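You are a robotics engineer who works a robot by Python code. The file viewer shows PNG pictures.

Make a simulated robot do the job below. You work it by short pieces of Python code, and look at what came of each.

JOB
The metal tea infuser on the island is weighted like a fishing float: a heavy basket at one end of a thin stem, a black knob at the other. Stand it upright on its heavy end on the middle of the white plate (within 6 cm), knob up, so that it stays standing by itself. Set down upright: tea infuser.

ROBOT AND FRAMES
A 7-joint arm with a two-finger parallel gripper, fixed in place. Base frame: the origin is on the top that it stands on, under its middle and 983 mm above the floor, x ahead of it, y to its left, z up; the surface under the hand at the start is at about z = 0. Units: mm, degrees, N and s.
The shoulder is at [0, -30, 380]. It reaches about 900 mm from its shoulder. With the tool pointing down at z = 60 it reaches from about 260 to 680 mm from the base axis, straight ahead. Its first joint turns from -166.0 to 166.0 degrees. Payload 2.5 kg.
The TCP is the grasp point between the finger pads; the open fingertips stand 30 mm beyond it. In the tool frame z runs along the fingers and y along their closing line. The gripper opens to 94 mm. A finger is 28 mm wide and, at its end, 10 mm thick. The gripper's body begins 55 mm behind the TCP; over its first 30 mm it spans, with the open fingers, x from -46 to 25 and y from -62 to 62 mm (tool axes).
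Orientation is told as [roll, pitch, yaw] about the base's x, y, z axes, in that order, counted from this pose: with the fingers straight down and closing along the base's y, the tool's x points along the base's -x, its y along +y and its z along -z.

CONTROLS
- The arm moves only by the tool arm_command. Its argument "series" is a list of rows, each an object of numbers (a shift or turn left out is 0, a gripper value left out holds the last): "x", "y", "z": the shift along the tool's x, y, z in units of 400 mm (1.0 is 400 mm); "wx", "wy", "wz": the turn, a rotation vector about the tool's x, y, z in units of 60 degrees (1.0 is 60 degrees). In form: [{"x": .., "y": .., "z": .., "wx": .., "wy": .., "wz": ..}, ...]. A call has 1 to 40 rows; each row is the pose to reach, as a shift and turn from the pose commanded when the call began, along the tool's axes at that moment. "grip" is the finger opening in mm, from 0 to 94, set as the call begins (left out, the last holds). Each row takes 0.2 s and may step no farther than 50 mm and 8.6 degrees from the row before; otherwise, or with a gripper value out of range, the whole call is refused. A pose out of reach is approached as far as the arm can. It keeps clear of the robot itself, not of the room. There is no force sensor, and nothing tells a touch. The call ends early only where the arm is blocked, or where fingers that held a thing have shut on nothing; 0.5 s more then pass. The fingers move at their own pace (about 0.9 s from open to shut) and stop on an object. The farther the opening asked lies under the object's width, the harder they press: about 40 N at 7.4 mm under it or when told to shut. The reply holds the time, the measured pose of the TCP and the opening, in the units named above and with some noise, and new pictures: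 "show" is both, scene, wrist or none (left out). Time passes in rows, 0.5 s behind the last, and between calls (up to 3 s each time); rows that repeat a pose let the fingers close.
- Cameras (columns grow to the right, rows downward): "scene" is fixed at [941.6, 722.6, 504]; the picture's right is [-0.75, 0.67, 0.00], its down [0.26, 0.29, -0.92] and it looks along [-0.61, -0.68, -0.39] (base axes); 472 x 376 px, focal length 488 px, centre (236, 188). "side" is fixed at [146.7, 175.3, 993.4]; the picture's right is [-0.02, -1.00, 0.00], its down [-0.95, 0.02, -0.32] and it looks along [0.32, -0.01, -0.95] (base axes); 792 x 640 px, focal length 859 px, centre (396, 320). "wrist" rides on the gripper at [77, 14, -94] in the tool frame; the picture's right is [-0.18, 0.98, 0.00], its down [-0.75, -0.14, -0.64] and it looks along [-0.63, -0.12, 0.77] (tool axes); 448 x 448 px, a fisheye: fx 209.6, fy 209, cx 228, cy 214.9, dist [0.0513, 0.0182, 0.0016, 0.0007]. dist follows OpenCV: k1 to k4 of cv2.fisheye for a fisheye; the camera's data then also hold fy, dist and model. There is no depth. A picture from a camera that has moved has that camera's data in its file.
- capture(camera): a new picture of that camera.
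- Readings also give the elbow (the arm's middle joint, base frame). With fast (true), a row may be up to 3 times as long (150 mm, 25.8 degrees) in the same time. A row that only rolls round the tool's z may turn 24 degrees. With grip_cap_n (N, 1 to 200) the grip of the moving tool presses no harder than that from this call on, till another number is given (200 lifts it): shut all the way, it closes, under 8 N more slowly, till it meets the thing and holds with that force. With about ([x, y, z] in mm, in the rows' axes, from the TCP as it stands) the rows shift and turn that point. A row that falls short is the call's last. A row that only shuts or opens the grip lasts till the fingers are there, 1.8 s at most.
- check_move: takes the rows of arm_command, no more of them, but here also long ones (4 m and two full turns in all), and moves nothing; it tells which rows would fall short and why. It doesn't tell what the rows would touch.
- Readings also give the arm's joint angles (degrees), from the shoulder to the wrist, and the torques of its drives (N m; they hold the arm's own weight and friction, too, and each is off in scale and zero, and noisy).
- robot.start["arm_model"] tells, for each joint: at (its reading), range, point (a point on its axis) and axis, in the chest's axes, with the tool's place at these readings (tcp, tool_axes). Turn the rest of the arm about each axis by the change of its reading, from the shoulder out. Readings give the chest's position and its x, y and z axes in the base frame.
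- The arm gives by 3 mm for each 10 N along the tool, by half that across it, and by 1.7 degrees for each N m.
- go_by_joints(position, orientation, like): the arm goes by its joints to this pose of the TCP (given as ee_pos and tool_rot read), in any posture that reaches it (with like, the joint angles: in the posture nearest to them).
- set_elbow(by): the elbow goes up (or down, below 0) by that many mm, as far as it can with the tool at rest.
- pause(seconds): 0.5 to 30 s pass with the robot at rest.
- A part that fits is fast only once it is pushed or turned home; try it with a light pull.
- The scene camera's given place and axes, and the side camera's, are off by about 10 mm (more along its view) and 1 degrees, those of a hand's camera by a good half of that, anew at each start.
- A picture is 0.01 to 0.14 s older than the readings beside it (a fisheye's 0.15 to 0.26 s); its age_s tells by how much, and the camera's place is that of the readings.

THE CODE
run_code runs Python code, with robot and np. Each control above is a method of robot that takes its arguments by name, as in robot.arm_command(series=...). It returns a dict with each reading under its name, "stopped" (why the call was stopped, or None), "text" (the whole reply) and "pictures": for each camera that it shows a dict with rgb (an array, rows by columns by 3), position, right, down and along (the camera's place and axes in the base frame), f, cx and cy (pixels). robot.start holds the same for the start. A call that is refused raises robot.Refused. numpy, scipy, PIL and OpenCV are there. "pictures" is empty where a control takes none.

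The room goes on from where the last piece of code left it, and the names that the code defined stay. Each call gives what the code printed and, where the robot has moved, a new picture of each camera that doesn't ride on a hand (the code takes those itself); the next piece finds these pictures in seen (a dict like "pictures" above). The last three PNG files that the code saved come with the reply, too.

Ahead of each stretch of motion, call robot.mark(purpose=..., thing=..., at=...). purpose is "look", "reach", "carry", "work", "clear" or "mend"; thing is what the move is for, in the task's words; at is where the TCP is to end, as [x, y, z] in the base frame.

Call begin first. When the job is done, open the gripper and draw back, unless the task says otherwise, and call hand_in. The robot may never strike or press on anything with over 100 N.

Request:
begin()

```text
The code runs in /workdir/runs/start0.
time_s: 0.0
ee_pos: [485.8, 6.6, 361.8]
tool_rot: [0.0, 0.1, 0.0]
finger_gap: 94.1
joint angles: [-4.1, 24.9, 0.0, 95.0, 0.0, 60.1, 4.2]
joint torques: [1.28, -15.71, 0.63, -7.23, -0.08, -0.03, 0.04]
elbow: [188.1, -17.0, 698.9]
chest position: [-0.0, 0.1, 378.7]
chest axes: [[1.0, 0.0004, 0.0], [-0.0004, 1.0, 0.0], [0.0, 0.0, 1.0]]
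at 0 s; pictures: scene, side
```

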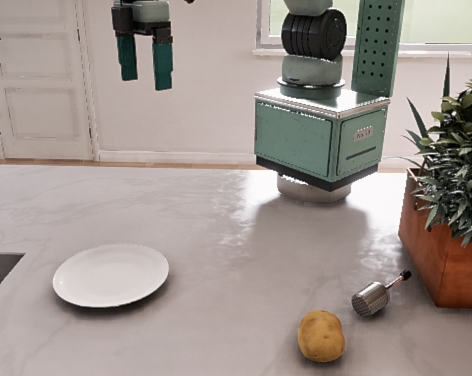

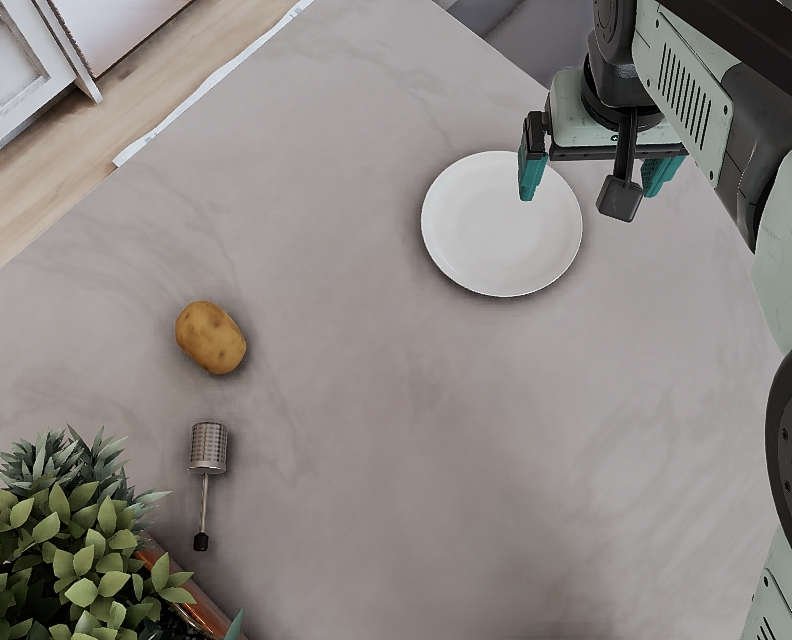

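```python
from PIL import Image
import cv2, json
s=robot.start
print(s.keys())
for k,v in s.items():
    if k not in('pictures',): print(k,v)
for k,v in s['pictures'].items():
    print(k,{a:b for a,b in v.items() if a!='rgb'})
def crop(p,box,sc,name):
    im=Image.fromarray(p['rgb']).crop(box); im=im.resize((im.width*sc,im.height*sc),Image.BICUBIC); im.save(name)
P=s['pictures']
crop(P['side'],(150,400,280,580),6,'a.png')
crop(P['scene'],(330,250,450,340),8,'b.png')
w=robot.capture(camera='wrist')
print({a:b for a,b in w['pictures']['wrist'].items() if a!='rgb'})
crop(w['pictures']['wrist'],(0,0,448,448),2,'c.png')
```

```text
dict_keys(['stopped', 'text', 'time_s', 'ee_pos', 'tool_rot', 'finger_gap', 'joint angles', 'joint torques', 'elbow', 'chest position', 'chest axes', 'pictures', 'arm_model'])
stopped None
text time_s: 0.0
ee_pos: [485.8, 6.6, 361.8]
tool_rot: [0.0, 0.1, 0.0]
finger_gap: 94.1
joint angles: [-4.1, 24.9, 0.0, 95.0, 0.0, 60.1, 4.2]
joint torques: [1.28, -15.71, 0.63, -7.23, -0.08, -0.03, 0.04]
elbow: [188.1, -17.0, 698.9]
chest position: [-0.0, 0.1, 378.7]
chest axes: [[1.0, 0.0004, 0.0], [-0.0004, 1.0, 0.0], [0.0, 0.0, 1.0]]
time_s 0.0
ee_pos [485.8, 6.6, 361.8]
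tool_rot [0.0, 0.1, 0.0]
finger_gap 94.1
joint angles [-4.1, 24.9, 0.0, 95.0, 0.0, 60.1, 4.2]
joint torques [1.28, -15.71, 0.63, -7.23, -0.08, -0.03, 0.04]
elbow [188.1, -17.0, 698.9]
chest position [-0.0, 0.1, 378.7]
chest axes [[1.0, 0.0004, 0.0], [-0.0004, 1.0, 0.0], [0.0, 0.0, 1.0]]
arm_model {'at': [-4.15, 24.91, 0.04, 94.97, -0.03, 60.12, 4.18], 'range': [[-164.0, 164.0], [-84.0, 118.0], [-147.0, 147.0], [2.0, 147.0], [-164.0, 164.0], [-115.0, 115.0], [-172.0, 172.0]], 'point': [[0.0, -30.0, -110.0], [0.0, -30.0, 0.0], [46.1, -26.7, 99.5], [187.3, -16.4, 316.0], [295.6, -8.5, 296.6], [486.3, 5.5, 186.8], [486.3, 5.5, 116.8]], 'axis': [[0.0, 0.0, -1.0], [-0.0723, 0.9974, 0.0], [0.4201, 0.0305, 0.907], [-0.073, 0.9973, 0.0003], [0.8647, 0.0635, -0.4982], [-0.0733, 0.9973, -0.0001], [0.0001, -0.0001, -1.0]], 'slides': [False, False, False, False, False, False, False], 'tcp': [486.3, 5.5, -18.2], 'tool_axes': [[-1.0, -0.0004, -0.0001], [-0.0004, 1.0, -0.0001], [0.0001, -0.0001, -1.0]]}
scene {'position': array([941.6, 722.6, 504. ]), 'right': array([-0.7453,  0.6667,  0.    ]), 'down': array([ 0.263 ,  0.294 , -0.9189]), 'along': array([-0.6126, -0.6849, -0.3945]), 'f': 487.8, 'cx': 236.0, 'cy': 188.0, 'age_s': 0.117}
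wrist {'position': array([409. ,  19.8, 456.7]), 'right': array([0.1848, 0.9828, 0.001 ]), 'down': array([ 0.753 , -0.1423,  0.6425]), 'along': array([ 0.6316, -0.118 , -0.7662]), 'f': 209.6, 'cx': 228.0, 'cy': 214.9, 'fy': 209.0, 'dist': array([0.0513, 0.0182, 0.0016, 0.0007]), 'model': 'fisheye', 'age_s': 0.231}
side {'position': array([146.7, 175.3, 993.4]), 'right': array([-0.0202, -0.9998,  0.    ]), 'down': array([-0.9456,  0.0191, -0.3246]), 'along': array([ 0.3246, -0.0066, -0.9458]), 'f': 858.7, 'cx': 396.0, 'cy': 320.0, 'age_s': 0.135}
{'position': array([409. ,  19.8, 456.7]), 'right': array([0.1848, 0.9828, 0.001 ]), 'down': array([ 0.753 , -0.1423,  0.6425]), 'along': array([ 0.6316, -0.118 , -0.7662]), 'f': 209.6, 'cx': 228.0, 'cy': 214.9, 'fy': 209.0, 'dist': array([0.0513, 0.0182, 0.0016, 0.0007]), 'model': 'fisheye', 'age_s': 0.231}
at 0 s; pictures: a.png, b.png, c.png
```

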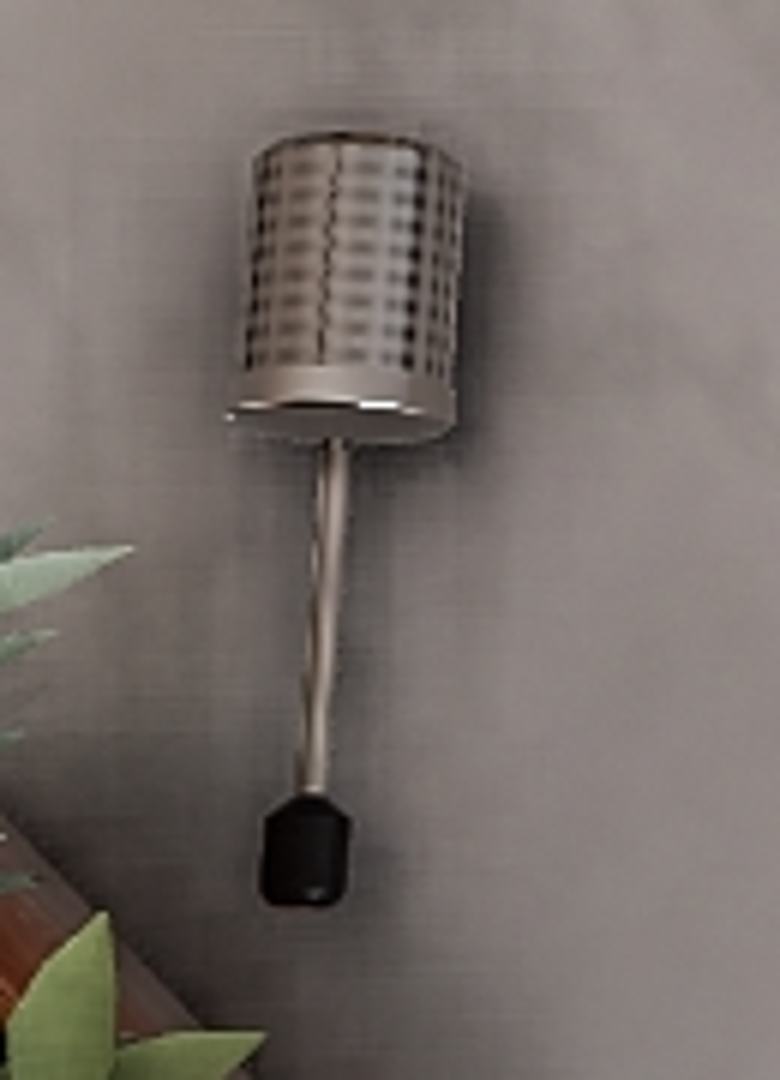

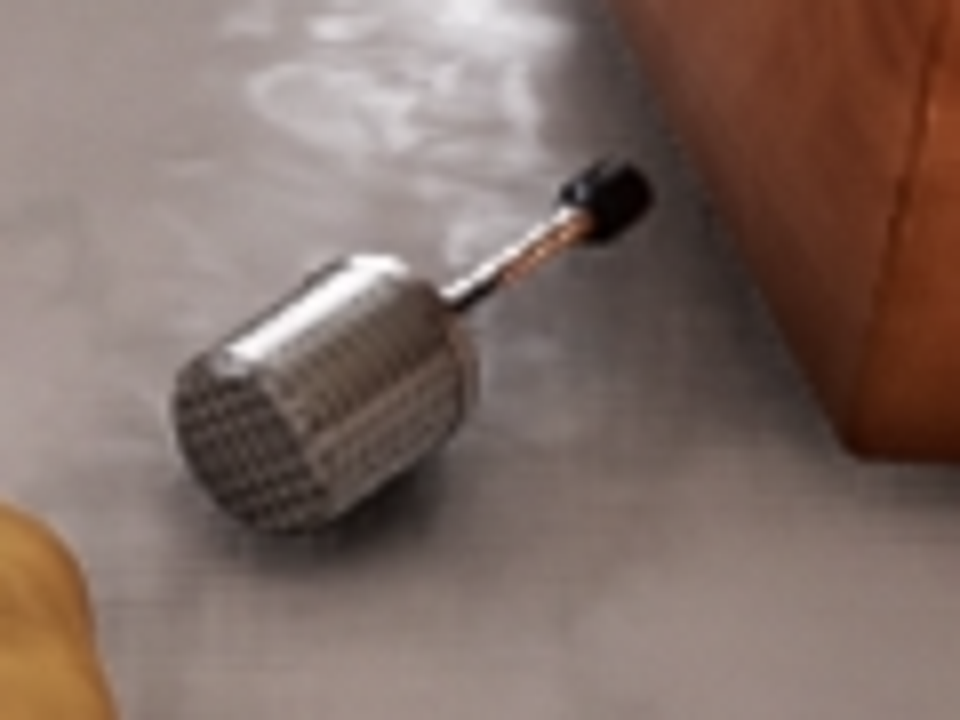

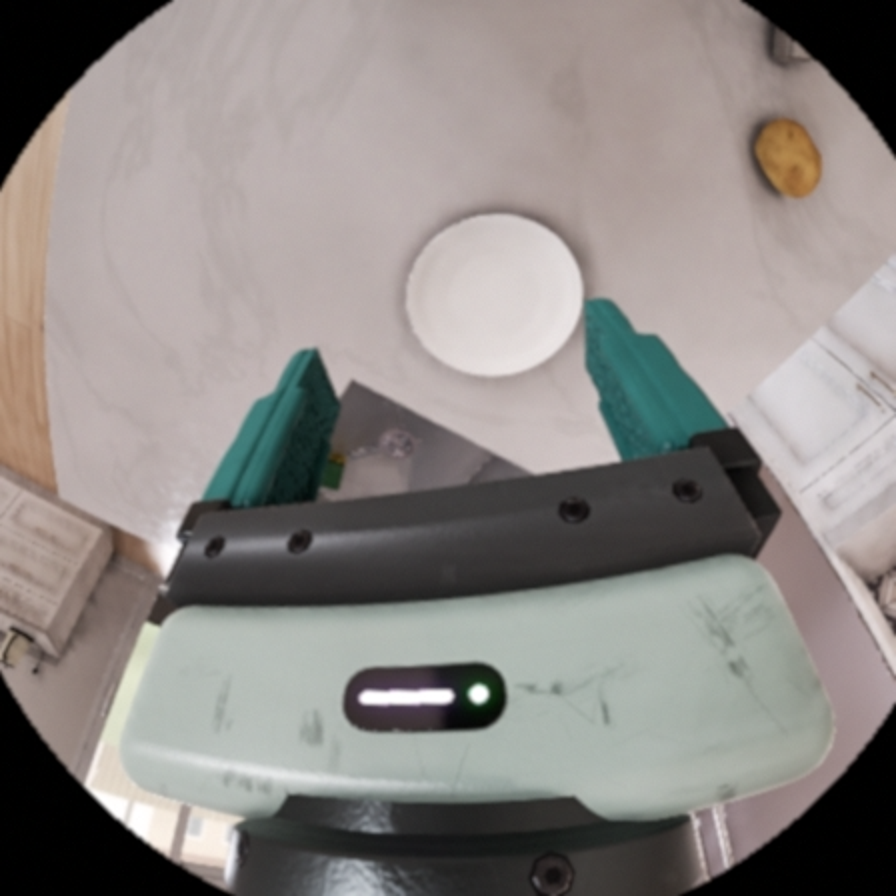

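```python
from scipy.spatial.transform import Rotation as Rot
from scipy.optimize import least_squares
def ray(p,u,v):
    if p.get('model')=='fisheye':
        K=np.array([[p['f'],0,p['cx']],[0,p['fy'],p['cy']],[0,0,1.]])
        xd=(u-p['cx'])/p['f']; yd=(v-p['cy'])/p['fy']; td=np.hypot(xd,yd); t=td; k=p['dist']
        for _ in range(20):
            g=t*(1+k[0]*t**2+k[1]*t**4+k[2]*t**6+k[3]*t**8)-td
            t-=g/(1+3*k[0]*t**2+5*k[1]*t**4+7*k[2]*t**6+9*k[3]*t**8)
        d=np.sin(t)*(xd*p['right']+yd*p['down'])/max(td,1e-9)+np.cos(t)*p['along']
    else:
        d=(u-p['cx'])/p['f']*p['right']+(v-p['cy'])/p['f']*p['down']+p['along']
    return np.array(p['position'],float),d/np.linalg.norm(d)
def proj(p,X):
    X=np.atleast_2d(X)-p['position']; x=X@p['right']; y=X@p['down']; z=X@p['along']
    if p.get('model')=='fisheye':
        r=np.hypot(x,y); t=np.arctan2(r,z); k=p['dist']; td=t*(1+k[0]*t**2+k[1]*t**4+k[2]*t**6+k[3]*t**8)
        return np.c_[p['cx']+p['f']*td*x/r,p['cy']+p['fy']*td*y/r]
    return np.c_[p['cx']+p['f']*x/z,p['cy']+p['f']*y/z]
def onz(p,u,v,z):
    o,d=ray(p,u,v); return o+d*(z-o[2])/d[2]
def tri(*obs):
    A=np.zeros((3,3));b=np.zeros(3);R=[]
    for p,u,v in obs:
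        o,d=ray(p,u,v);M=np.eye(3)-np.outer(d,d);A+=M;b+=M@o;R.append((o,M))
    X=np.linalg.solve(A,b);return X.round(1),[round(np.linalg.norm(M@(X-o)),1) for o,M in R]
S,C,W0=P['side'],P['scene'],w['pictures']['wrist']
print('knob',tri((S,150+305/6,400+853/6),(C,330+607/8,250+200/8)))
print('basket',tri((S,150+352/6,400+285/6),(C,330+325/8,250+392/8)))
print('bottom',tri((S,150+360/6,400+160/6),(C,330+252/8,250+450/8)))
print('potato',tri((S,210.5,337.5),(C,321,336),(W0,788/2,158/2)))
print('plate',tri((S,501.5,224),(C,110.5,274),(W0,494/2,294/2)))
for z in (0,20): 
  print(z,[onz(S,*q,z).round(1) for q in [(421,224),(583,224),(501,151),(501,297),(150+243/6,400+285/6),(150+461/6,400+285/6),(150+360/6,400+160/6),(150+342/6,400+420/6),(150+305/6,400+905/6),(150+312/6,400+795/6)]])
print('planter corner',onz(C,436,307,0),onz(C,398,237,0))
crop(S,(0,380,300,640),3,'a.png');crop(C,(300,40,472,376),3,'b.png');crop(C,(30,220,190,330),6,'c.png')
```

```text
knob (array([228.9, 382.8,  24.4]), [np.float64(5.4), np.float64(5.4)])
basket (array([333.5, 380.4,  22.6]), [np.float64(5.0), np.float64(5.0)])
bottom (array([358.2, 380.4,  20.5]), [np.float64(5.2), np.float64(5.2)])
potato (array([461.9, 382.1,  18.7]), [np.float64(7.7), np.float64(5.4), np.float64(5.3)])
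plate (array([604.1,  27.6,  13. ]), [np.float64(6.9), np.float64(13.9), np.float64(15.0)])
0 [array([616.1, 134. ,  -0. ]), array([611.9, -72.1,   0. ]), array([719.2,  25.9,   0. ]), array([515. ,  38.2,   0. ]), array([335.6, 410.7,   0. ]), array([334.8, 368.4,   0. ]), array([359.8, 389.2,   0. ]), array([309.1, 390.1,   0. ]), array([218.8, 392.4,   0. ]), array([238.8, 392.2,   0. ])]
20 [array([606.6, 134.8,  20. ]), array([602.5, -67.1,  20. ]), array([707.7,  28.9,  20. ]), array([507.6,  40.9,  20. ]), array([331.8, 405.9,  20. ]), array([331. , 364.5,  20. ]), array([355.5, 384.9,  20. ]), array([305.8, 385.8,  20. ]), array([217.4, 388. ,  20. ]), array([237. , 387.8,  20. ])]
planter corner [245.8723719 445.7577094   0.       ] [ 78.45298808 273.31715836   0.        ]
at 0 s; pictures: a.png, b.png, c.png
```

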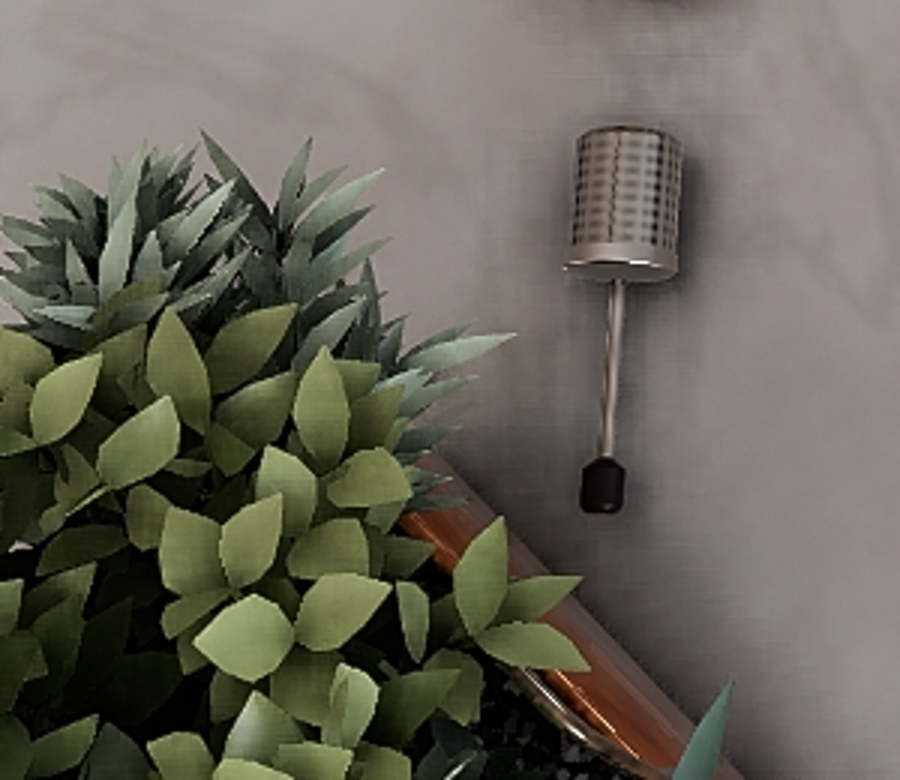

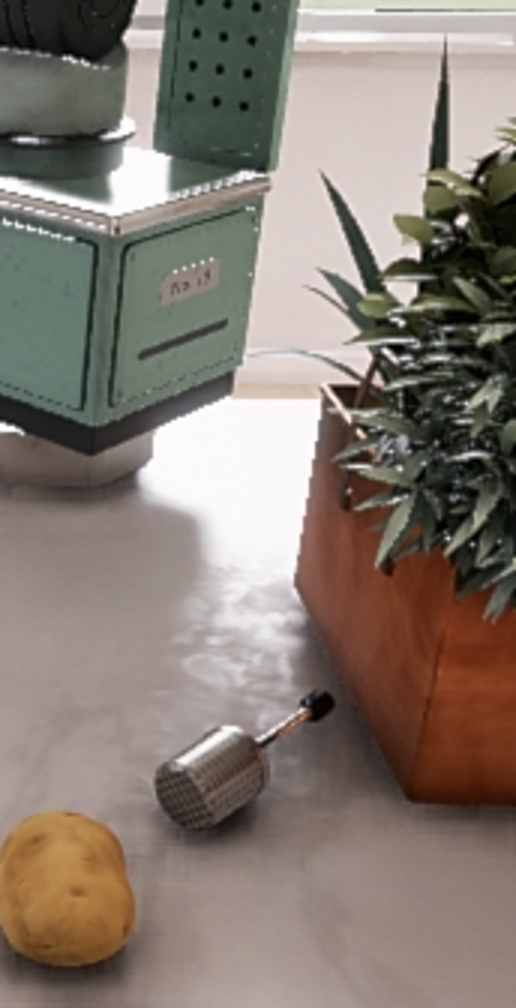

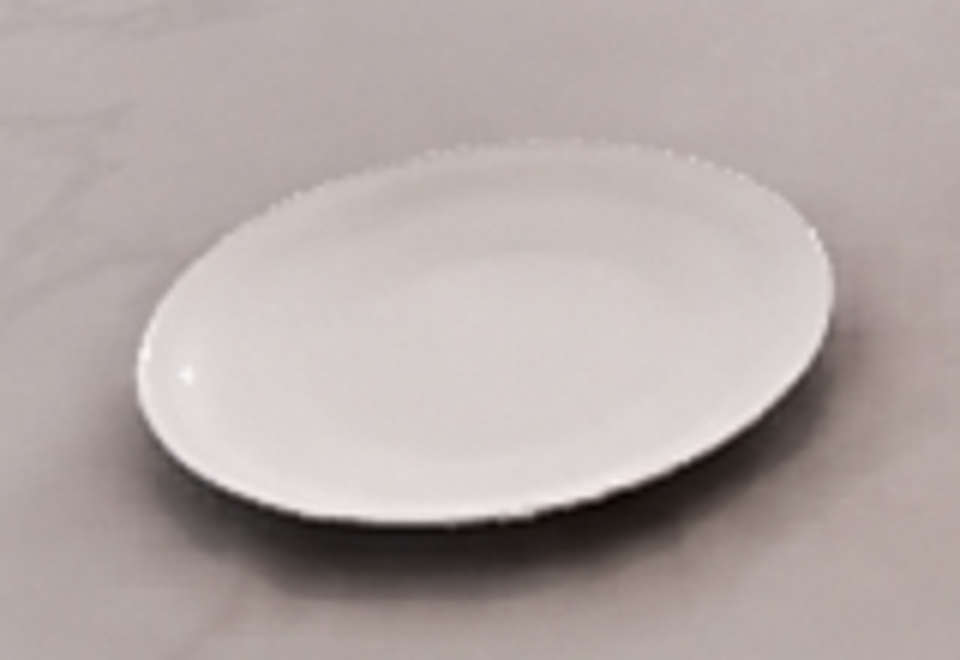

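```python
from PIL import ImageDraw
def avg(cam,n=6):
    ps=[robot.capture(camera=cam)['pictures'][cam] for _ in range(n)]
    p=dict(ps[-1]); p['rgb']=np.mean([q['rgb'].astype(float) for q in ps],0).round().astype(np.uint8)
    for k in('position','right','down','along'): p[k]=np.mean([q[k] for q in ps],0)
    return p
S=avg('side');C=avg('scene');W0=avg('wrist')
crop(S,(480,0,792,260),4,'a.png');crop(C,(80,0,220,110),8,'b.png')
box=(370,40,472,320);sc=5
im=Image.fromarray(C['rgb']).crop(box);im=im.resize((im.width*sc,im.height*sc),Image.BICUBIC);d=ImageDraw.Draw(im)
tips={'A':(172,491),'B':(194,572),'C':(196,603),'D':(167,552),'E':(244,607),'F':(128,436),'G':(158,505)}
cols=['red','blue','yellow','cyan','magenta','lime','orange']
for (k,t),c in zip(tips.items(),cols):
    for z in range(100,401,25):
        q=proj(C,onz(S,*t,z))[0];x,y=(q[0]-box[0])*sc,(q[1]-box[1])*sc
        d.ellipse((x-2,y-2,x+2,y+2),fill=c)
        if z%50==0:d.text((x+3,y),k+str(z),fill=c)
    print(k,[onz(S,*t,z).round() for z in (150,200,250,300)])
im.save('c.png')
print([proj(C,[78,273,z]).round() for z in(0,100,120,140,160)])
```

```text
A [array([265., 391., 150.]), array([258., 378., 200.]), array([251., 365., 250.]), array([244., 352., 300.])]
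B [array([189., 365., 150.]), array([186., 354., 200.]), array([184., 343., 250.]), array([181., 331., 300.])]
C [array([161., 362., 150.]), array([160., 351., 200.]), array([159., 340., 250.]), array([158., 328., 300.])]
D [array([208., 392., 150.]), array([204., 379., 200.]), array([200., 366., 250.]), array([197., 353., 300.])]
E [array([156., 317., 150.]), array([156., 308., 200.]), array([155., 300., 250.]), array([155., 292., 300.])]
F [array([320., 438., 150.]), array([310., 422., 200.]), array([299., 407., 250.]), array([289., 391., 300.])]
G [array([252., 403., 150.]), array([245., 390., 200.]), array([239., 376., 250.]), array([233., 363., 300.])]
[array([[398., 237.]]), array([[404., 194.]]), array([[406., 185.]]), array([[407., 176.]]), array([[408., 166.]])]
at 0 s; pictures: a.png, b.png, c.png
```

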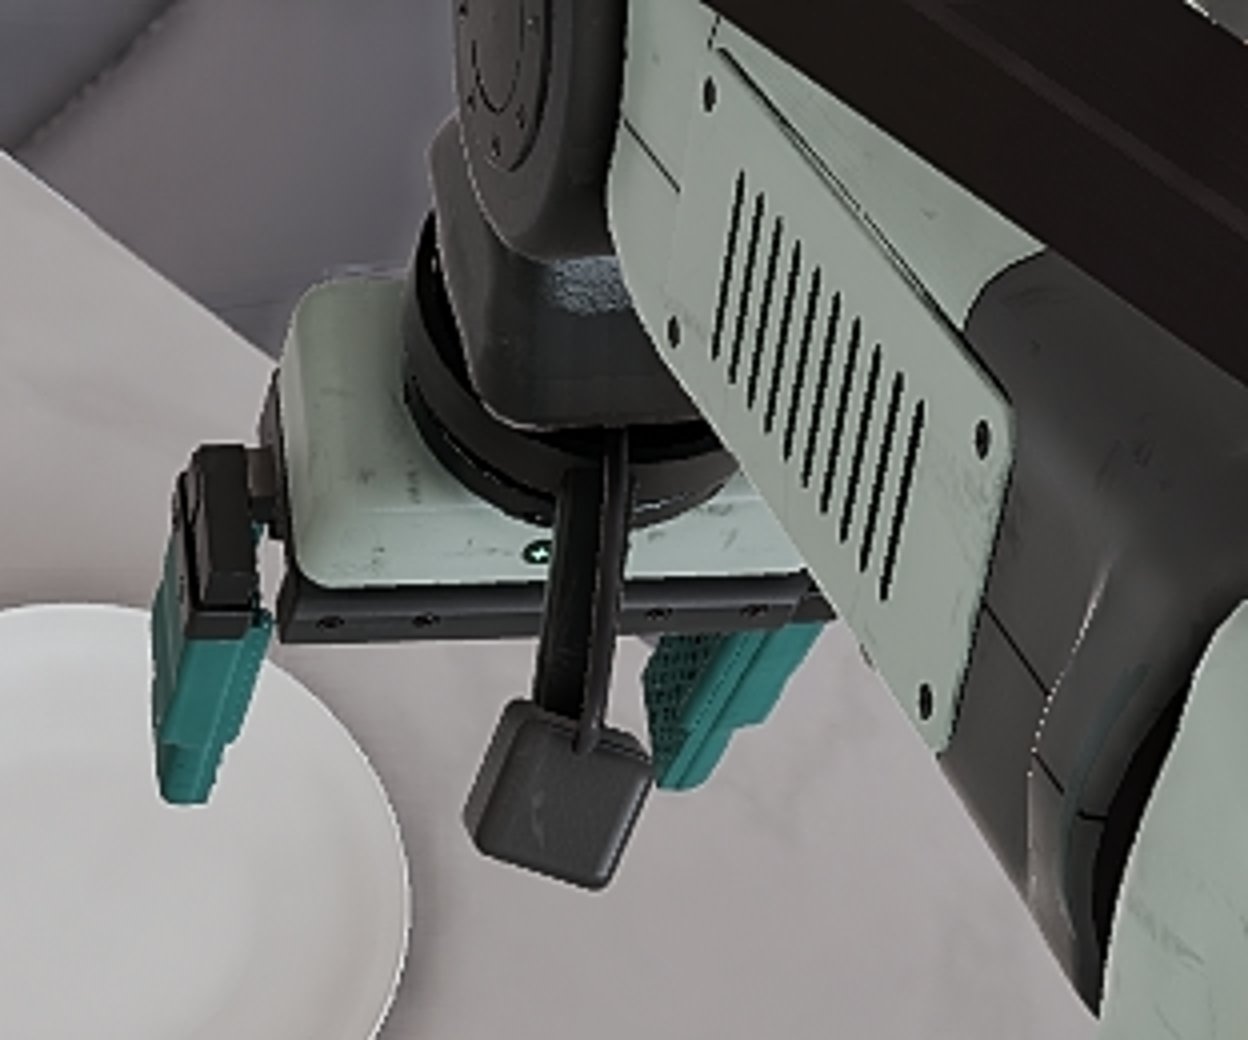

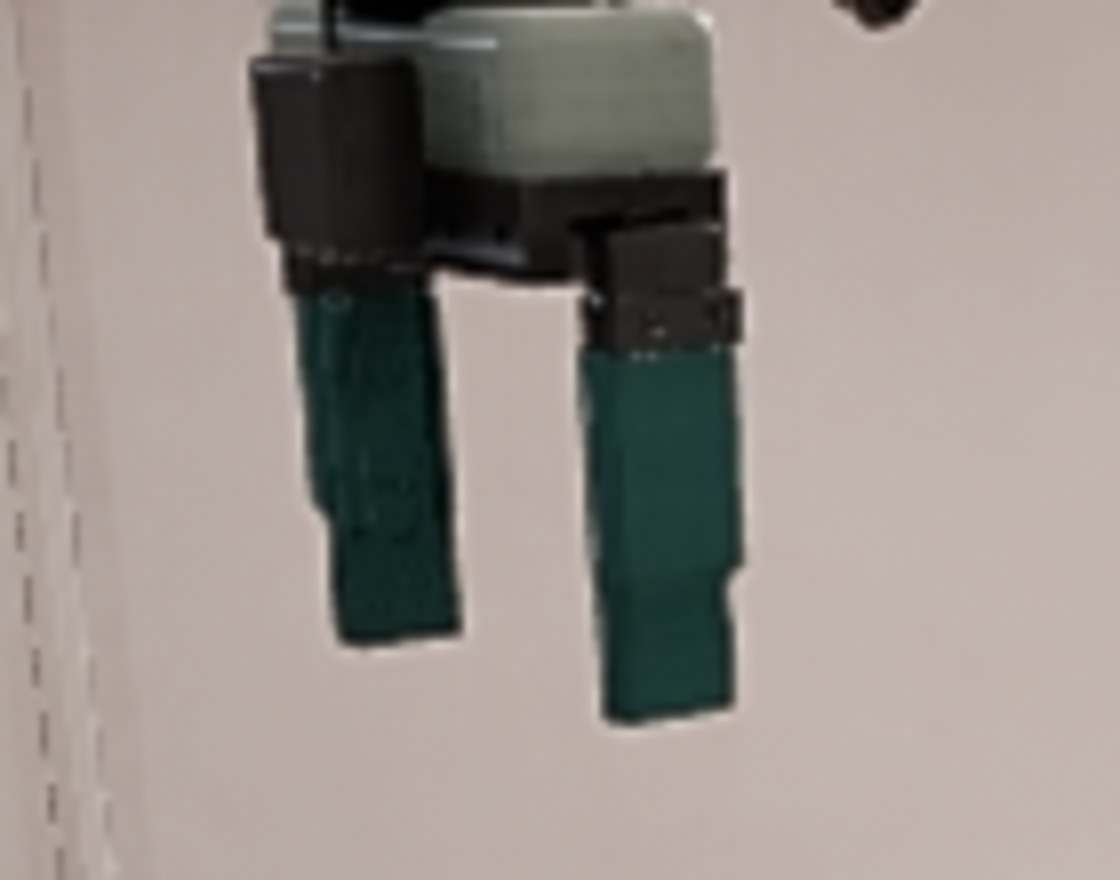

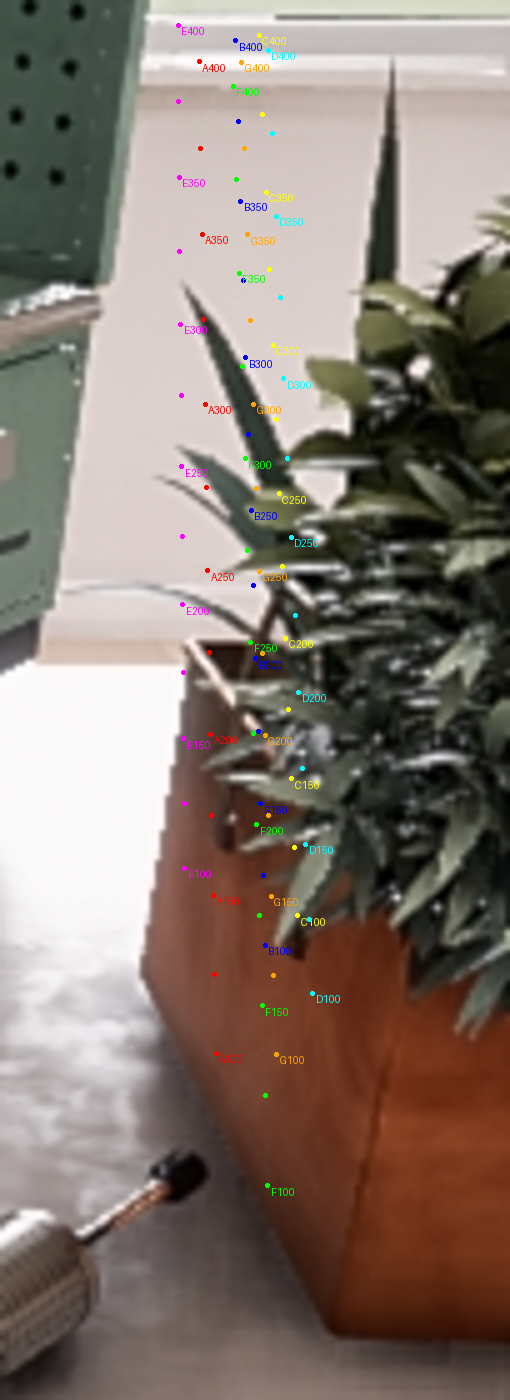

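```python
print('wall bottom',onz(S,145,533,0).round(),onz(S,247,639,0).round(),'top',onz(S,137,551,155).round(),onz(S,228,639,155).round())
R0=np.diag([-1.,1,-1])
def Rof(rpy): return Rot.from_euler('xyz',rpy,degrees=True).as_matrix()@R0
def rpyof(R): return Rot.from_matrix(R@R0.T).as_euler('xyz',degrees=True)
p0=np.array(s['ee_pos'])
for nm,(u,v),z in [('camcorner',(605,890),465),('camcorner',(475,850),465),('camtop',(655,765),485),('camtop',(525,712),485),('body',(300,575),462),('body',(310,295),462),('flange',(405,350),480),('tip',(185,800),332),('tip',(680,790),332)]:
    print(nm,(R0.T@(onz(S,480+u/4,v/4,z)-p0)).round())
AM=s['arm_model'];ch=np.array([0,0,380.])
def fk(q):
    R=np.eye(3);t=np.zeros(3);pts=[]
    for i in range(7):
        a=np.array(AM['axis'][i]);p=np.array(AM['point'][i]);pts.append(R@p+t+ch)
        Ri=Rot.from_rotvec(a/np.linalg.norm(a)*np.radians(q[i]-AM['at'][i])).as_matrix()
        t=R@(p-Ri@p)+t;R=R@Ri
    return R@np.array(AM['tcp'])+t+ch,R@np.array(AM['tool_axes']).T,np.array(pts)
def ik(p,R,q0):
    def f(q):
        a,b,_=fk(q);return np.r_[a-p,300*Rot.from_matrix(b@R.T).as_rotvec(),0.02*(q-q0),0.02*q[2]]
    r=np.array(AM['range']);o=least_squares(f,np.clip(q0,r[:,0]+.1,r[:,1]-.1),bounds=(r[:,0],r[:,1]));return o.x,np.linalg.norm(o.fun[:6])
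def graspR(ax,phi,a):
    # ax: basket->knob unit vector
    tx=ax/np.linalg.norm(ax);ty=np.cross([0,0,-1.],tx);ty/=np.linalg.norm(ty);tz=np.cross(tx,ty)
    R=np.c_[tx,ty,tz]
    return R@Rot.from_euler('x',-phi,degrees=True).as_matrix()@Rot.from_euler('y',-a,degrees=True).as_matrix()
ax=np.array([-1,0.022,0.01]);Rg=graspR(ax,40,3);print(Rg.round(3))
G=np.array([281,384,21.5]);pg=G-21*Rg[:,2]
def placeR(az,a):
    tz=np.array([np.cos(np.radians(az)),np.sin(np.radians(az)),0]);tx=np.array([0,0,1.])
    return np.c_[tx,np.cross(tz,tx),tz]@Rot.from_euler('y',-a,degrees=True).as_matrix()
def slerp(Ra,Rb,t): return Ra@Rot.from_rotvec(t*Rot.from_matrix(Ra.T@Rb).as_rotvec()).as_matrix()
q=np.array(AM['at'])
for t in np.linspace(0,1,11): q,e=ik(p0+(pg-p0)*t,slerp(R0,Rg,t),q)
print(q.round(),e,fk(q)[2].round());qg=q
for az in (0,30,45,60,75,90):
    Rp=placeR(az,3);pp=np.array([605,30,81])-21*Rp[:,2];q=qg;mn=99
    for t in np.linspace(0,1,21):
        q,e=ik(pg+(pp-pg)*t+[0,0,120*np.sin(np.pi*t)],slerp(Rg,Rp,t),q);mn=min(mn,abs(q[5]))
    print(az,round(np.degrees(Rot.from_matrix(Rg.T@Rp).magnitude())),q.round(),round(e,1),round(mn),fk(q)[2][[3,5]].round().tolist())
```

```text
wall bottom [240. 456.   0.] [125. 337.   0.] top [209. 419. 155.] [129. 329. 155.]
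camcorner [  91.    4. -103.]
camcorner [  83.   26. -103.]
camtop [  78.   -0. -123.]
camtop [  68.   20. -123.]
body [  28.   50. -100.]
body [ -30.   44. -100.]
flange [  -6.   33. -118.]
tip [ 6. 50. 30.]
tip [  6. -56.  30.]
[[-0.998  0.023  0.059]
 [ 0.056  0.766  0.641]
 [-0.03   0.643 -0.765]]
[ -8.  76.  42. 118.   8. -25.   9.] 0.0035376436821121255 [[  0. -30. 270.]
 [  0. -30. 380.]
 [106. -16. 406.]
 [355.  44. 441.]
 [350. 117. 359.]
 [268. 239. 194.]
 [272. 284. 141.]]
0 151 [ -1.  79.   9. 105.   3. -91. 171.] 0.0 25 [[366.0, -20.0, 415.0], [379.0, 30.0, 93.0]]
30 131 [ 18.  80.  12. 100. -45. -78. 172.] 0.0 25 [[351.0, -137.0, 409.0], [410.0, -83.0, 93.0]]
45 122 [ 48.  96.  47.  92. -90. -40. 172.] 7.8 18 [[261.0, -281.0, 318.0], [440.0, -124.0, 94.0]]
60 113 [29. 86. 20. 77. 86. 67. 18.] 0.0 1 [[328.0, -196.0, 373.0], [492.0, -165.0, 93.0]]
75 106 [18. 89.  4. 59. 83. 86. 32.] 0.0 2 [[348.0, -143.0, 348.0], [547.0, -188.0, 93.0]]
90 99 [ 16. 103.   3.  25.  76. 100.  51.] 0.0 2 [[335.0, -124.0, 262.0], [605.0, -196.0, 93.0]]
at 0 s; pictures: none, as the robot has not moved
```

```python
cmd_p=p0.copy();cmd_R=R0.copy()
def rows(poses,p=None,R=None):
    p=cmd_p if p is None else p;R=cmd_R if R is None else R
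    out=[]
    for a,b in poses:
        d=R.T@(a-p)/400;w=np.degrees(Rot.from_matrix(R.T@b).as_rotvec())/60
        out.append(dict(zip(['x','y','z','wx','wy','wz'],map(float,np.r_[d,w]))))
    return out
pre=pg-80*Rg[:,2]
for az in (30,45,60,75):
    Rp=placeR(az,3);pp=np.array([605,30,81])-21*Rp[:,2]
    r=robot.check_move(series=rows([(pre,Rg),(pg,Rg),(pre,Rg),(pp+[0,0,60],Rp),(pp,Rp),(pp-70*Rp[:,2],Rp)]))
    print(az,r['text'])
print(r.keys())
```

```text
30 every row is in reach
45 every row is in reach
60 every row is in reach
75 every row is in reach
dict_keys(['stopped', 'text', 'every row is in reach', 'pictures'])
at 0 s; pictures: scene, side
```

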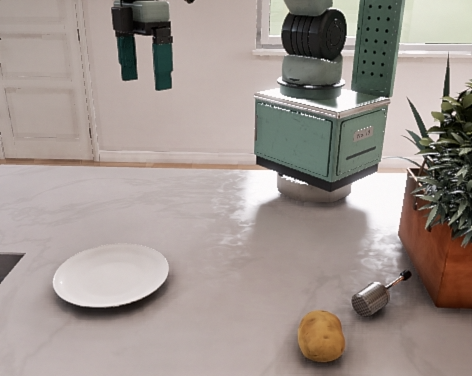

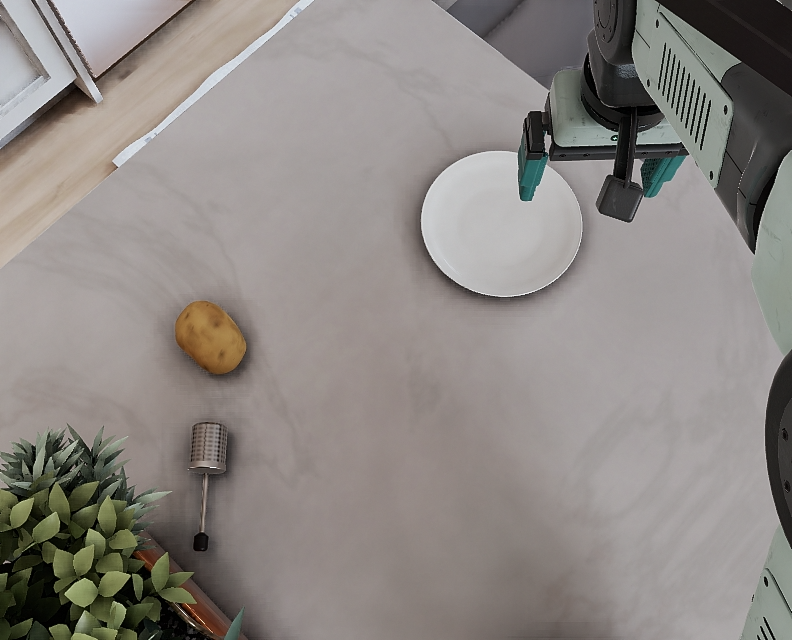

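```python
from math import comb
def bez(pts,t):
    n=len(pts)-1;return sum(comb(n,i)*t**i*(1-t)**(n-i)*np.asarray(p,float) for i,p in enumerate(pts))
def ease(t): return 0.5-0.5*np.cos(np.pi*np.clip(t,0,1))
def steps(poses):
    a=[(cmd_p,cmd_R)]+poses
    return max(np.linalg.norm(x[0]-y[0]) for x,y in zip(a,a[1:])),max(np.degrees(Rot.from_matrix(x[1].T@y[1]).magnitude()) for x,y in zip(a,a[1:]))
def go(poses,**k):
    global cmd_p,cmd_R,last
    last=robot.arm_command(series=rows(poses),**k)
    cmd_p,cmd_R=np.array(poses[-1][0]),poses[-1][1]
    print(last['text']);print('stopped',last['stopped'],'aim',cmd_p.round(1),rpyof(cmd_R).round(1))
    return last
n=17
path=[(bez([p0,pre-110*Rg[:,2]+[25,0,0],pre],ease(i/n)),slerp(R0,Rg,ease(i/(n-1)))) for i in range(1,n+1)]
print(steps(path),robot.check_move(series=rows(path))['text'])
robot.mark(purpose='reach',thing='tea infuser',at=pg.round().tolist())
go(path,grip=20)
W1=avg('wrist');S1=avg('side');C1=avg('scene');r1=robot.capture(camera='wrist')
crop(W1,(0,0,448,448),2,'a.png');crop(S1,(100,350,400,640),3,'b.png');crop(C1,(260,130,472,350),4,'c.png')
```

```text
(np.float64(47.36507809038947), np.float64(3.9143652550121537)) every row is in reach
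time_s: 4.0
ee_pos: [275.7, 317.1, 97.6]
tool_rot: [40.2, -1.8, -3.2]
finger_gap: 20.1
joint angles: [5.2, 70.7, 50.4, 129.6, 19.2, -26.1, -5.1]
joint torques: [0.75, -15.89, 6.76, -0.18, -0.43, -0.01, 0.07]
elbow: [353.7, -35.0, 478.4]
joints allow a turn about the tool's z of: [240.0, -340.0]
chest position: [-0.0, 0.1, 378.7]
chest axes: [[1.0, 0.0, 0.0], [0.0, 1.0, 0.0], [0.0, 0.0, 1.0]]
stopped None aim [275.1 319.3  98.8] [40.  -1.7 -3.2]
at 4 s; pictures: scene, side, a.png, b.png, c.png
```

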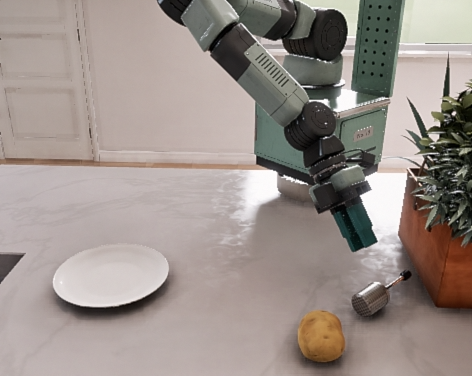

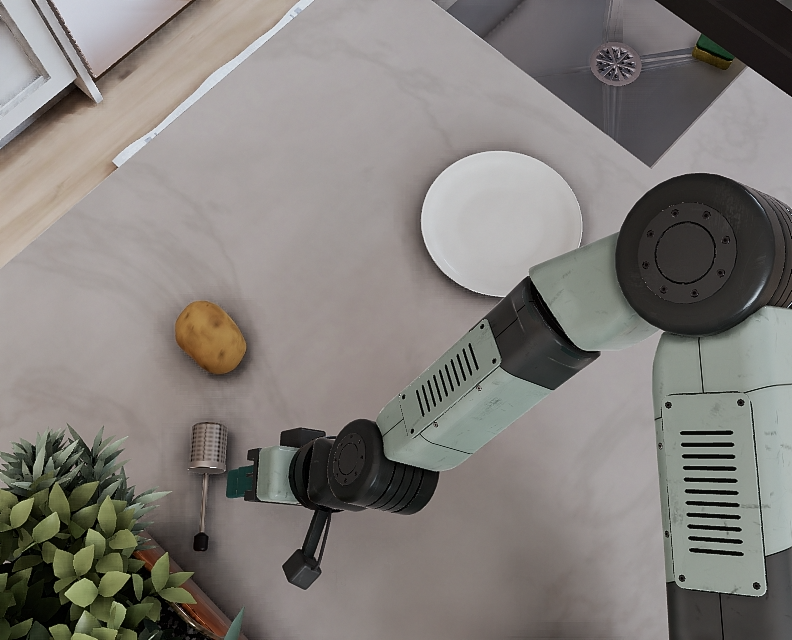

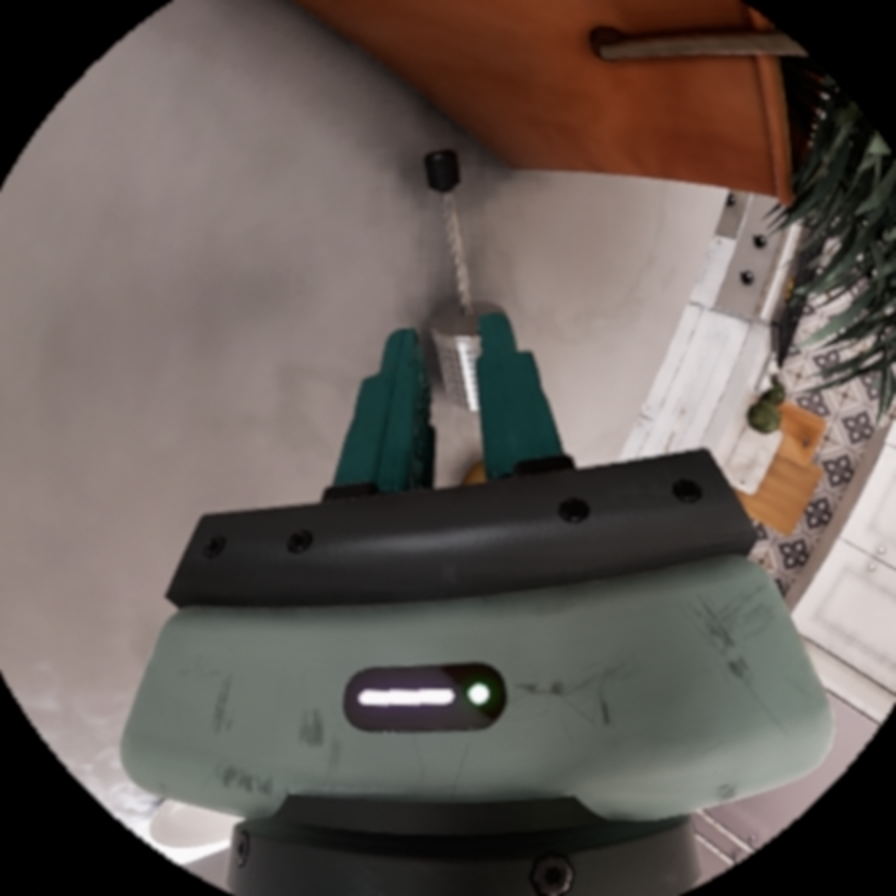

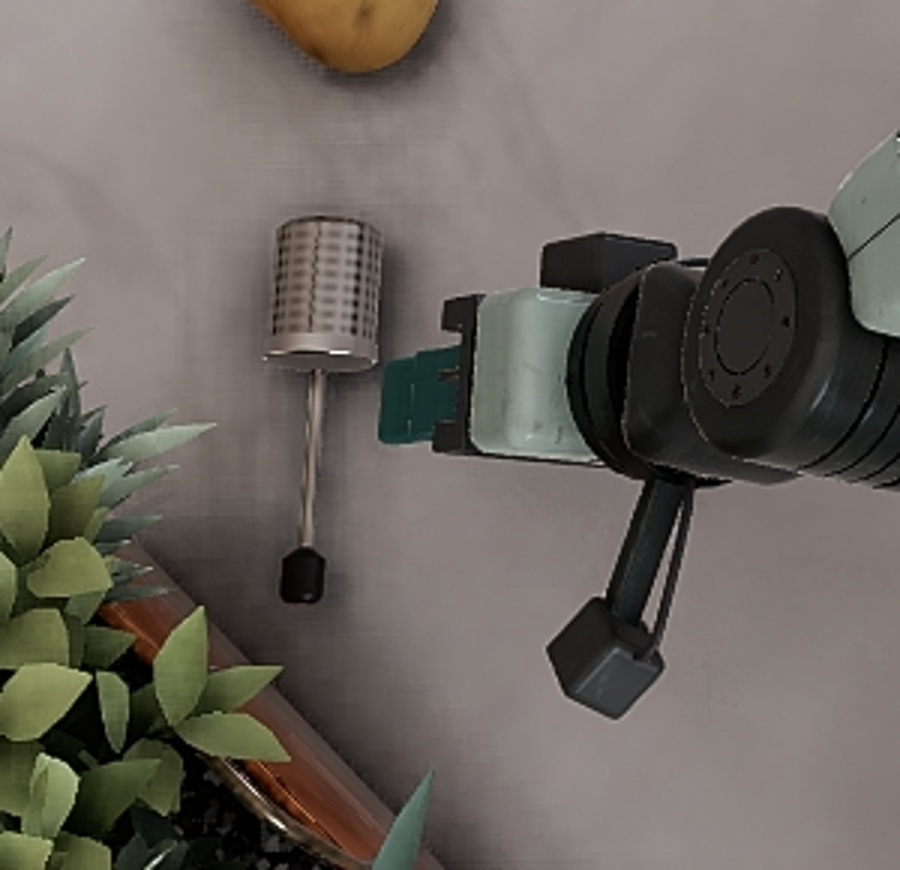

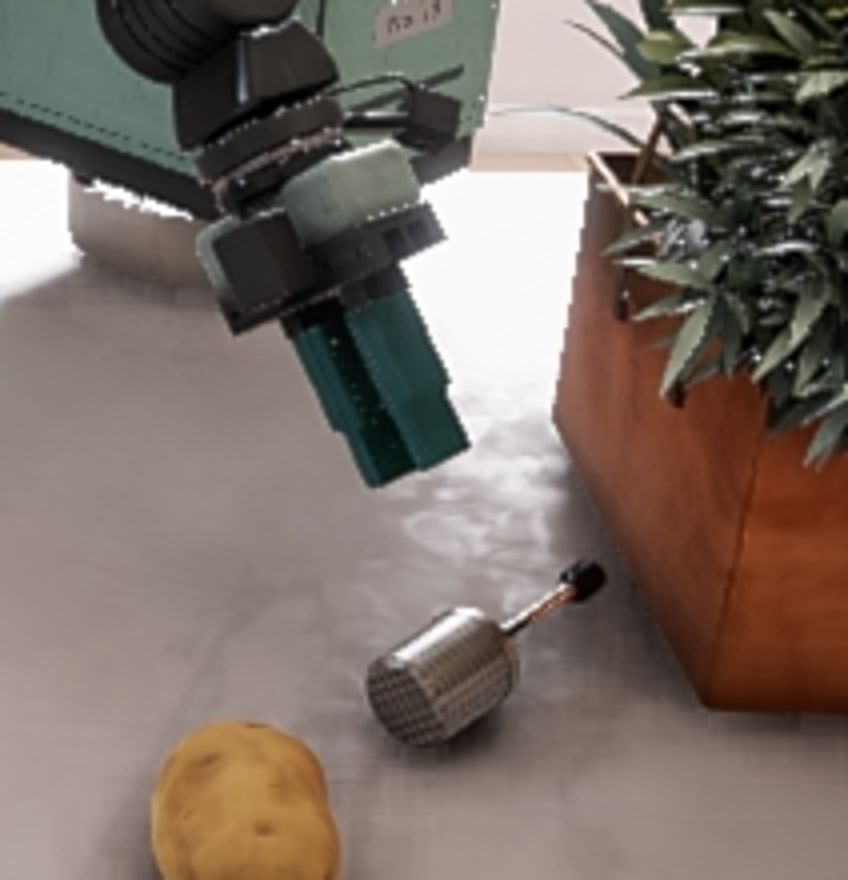

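```python
print(r1['text'])
def state(n=8):
    rs=[robot.capture(camera='wrist') for _ in range(n)]
    return np.mean([r['ee_pos'] for r in rs],0),Rot.from_matrix([Rof(r['tool_rot']) for r in rs]).mean().as_matrix(),np.mean([r['finger_gap'] for r in rs])
p1,R1,g1=state();print(p1,rpyof(R1),g1)
print('cam in tool',R1.T@(W1['position']-p1),R1.T@np.c_[W1['right'],W1['down'],W1['along']])
def tipc(g): return np.array([[x,sy*(g/2+t),30] for sy in(-1,1) for x,t in((-14,0),(14,0),(14,10),(-14,10))])
def over(p,box,sc,pts=None,grid=True):
    im=Image.fromarray(p['rgb']).crop(box);im=im.resize((im.width*sc,im.height*sc),Image.BICUBIC)
    im=Image.fromarray((255*(np.array(im)/255)**0.7).astype(np.uint8));d=ImageDraw.Draw(im)
    if pts is not None:
        for q in proj(p,pts):
            x,y=(q[0]-box[0])*sc,(q[1]-box[1])*sc;d.ellipse((x-2,y-2,x+2,y+2),fill='red')
    return im
T1=p1+tipc(g1)@R1.T
over(W1,(170,60,290,220),7,T1).save('a.png')
over(S1,(180,410,300,560),7,T1).save('b.png')
over(C1,(330,200,445,325),8,T1).save('c.png')
```

```text
taken
Traceback (most recent call last):
  File "code7", line 6, in <module>
    p1,R1,g1=state();print(p1,rpyof(R1),g1)
             ~~~~~^^
  File "code7", line 5, in state
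    return np.mean([r['ee_pos'] for r in rs],0),Rot.from_matrix([Rof(r['tool_rot']) for r in rs]).mean().as_matrix(),np.mean([r['finger_gap'] for r in rs])
                    ~^^^^^^^^^^
KeyError: 'ee_pos'
at 4 s; pictures: none, as the robot has not moved
```

```python
def camR(p): return np.c_[p['right'],p['down'],p['along']]
p1,R1,g1=np.array(last['ee_pos']),Rof(last['tool_rot']),last['finger_gap']
Rs=Rof(s['tool_rot'])
print('cam in tool',R1.T@(W1['position']-p1),(R1.T@camR(W1)).round(4))
print('cam in tool',Rs.T@(W0['position']-p0),(Rs.T@camR(W0)).round(4))
print([robot.capture(camera='wrist')['pictures']['wrist']['position'] for _ in range(3)])
def tipc(g): return np.array([[x,sy*(g/2+t),30] for sy in(-1,1) for x,t in((-14,0),(14,0),(14,10),(-14,10))])
def over(p,box,sc,pts=None,grid=True):
    im=Image.fromarray(p['rgb']).crop(box);im=im.resize((im.width*sc,im.height*sc),Image.BICUBIC)
    im=Image.fromarray((255*(np.array(im)/255)**0.7).astype(np.uint8));d=ImageDraw.Draw(im)
    if pts is not None:
        for q in proj(p,pts):
            x,y=(q[0]-box[0])*sc,(q[1]-box[1])*sc;d.ellipse((x-2,y-2,x+2,y+2),fill='red')
    return im
T1=p1+tipc(g1)@R1.T
over(W1,(170,60,290,220),7,T1).save('a.png')
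over(S1,(180,410,300,560),7,T1).save('b.png')
over(C1,(330,200,445,325),8,T1).save('c.png')
```

```text
cam in tool [ 77.84164484  16.94593751 -94.98396459] [[-0.1845 -0.7534 -0.6311]
 [ 0.9829 -0.1403 -0.1199]
 [ 0.0019 -0.6424  0.7663]]
cam in tool [ 76.96551469  13.2        -94.76581424] [[-0.1848 -0.7519 -0.6329]
 [ 0.9828 -0.1423 -0.118 ]
 [-0.0013 -0.6438  0.7651]]
[array([192.7, 273.3, 178.6]), array([192.7, 273.3, 178.6]), array([192.7, 273.3, 178.6])]
at 4 s; pictures: a.png, b.png, c.png
```

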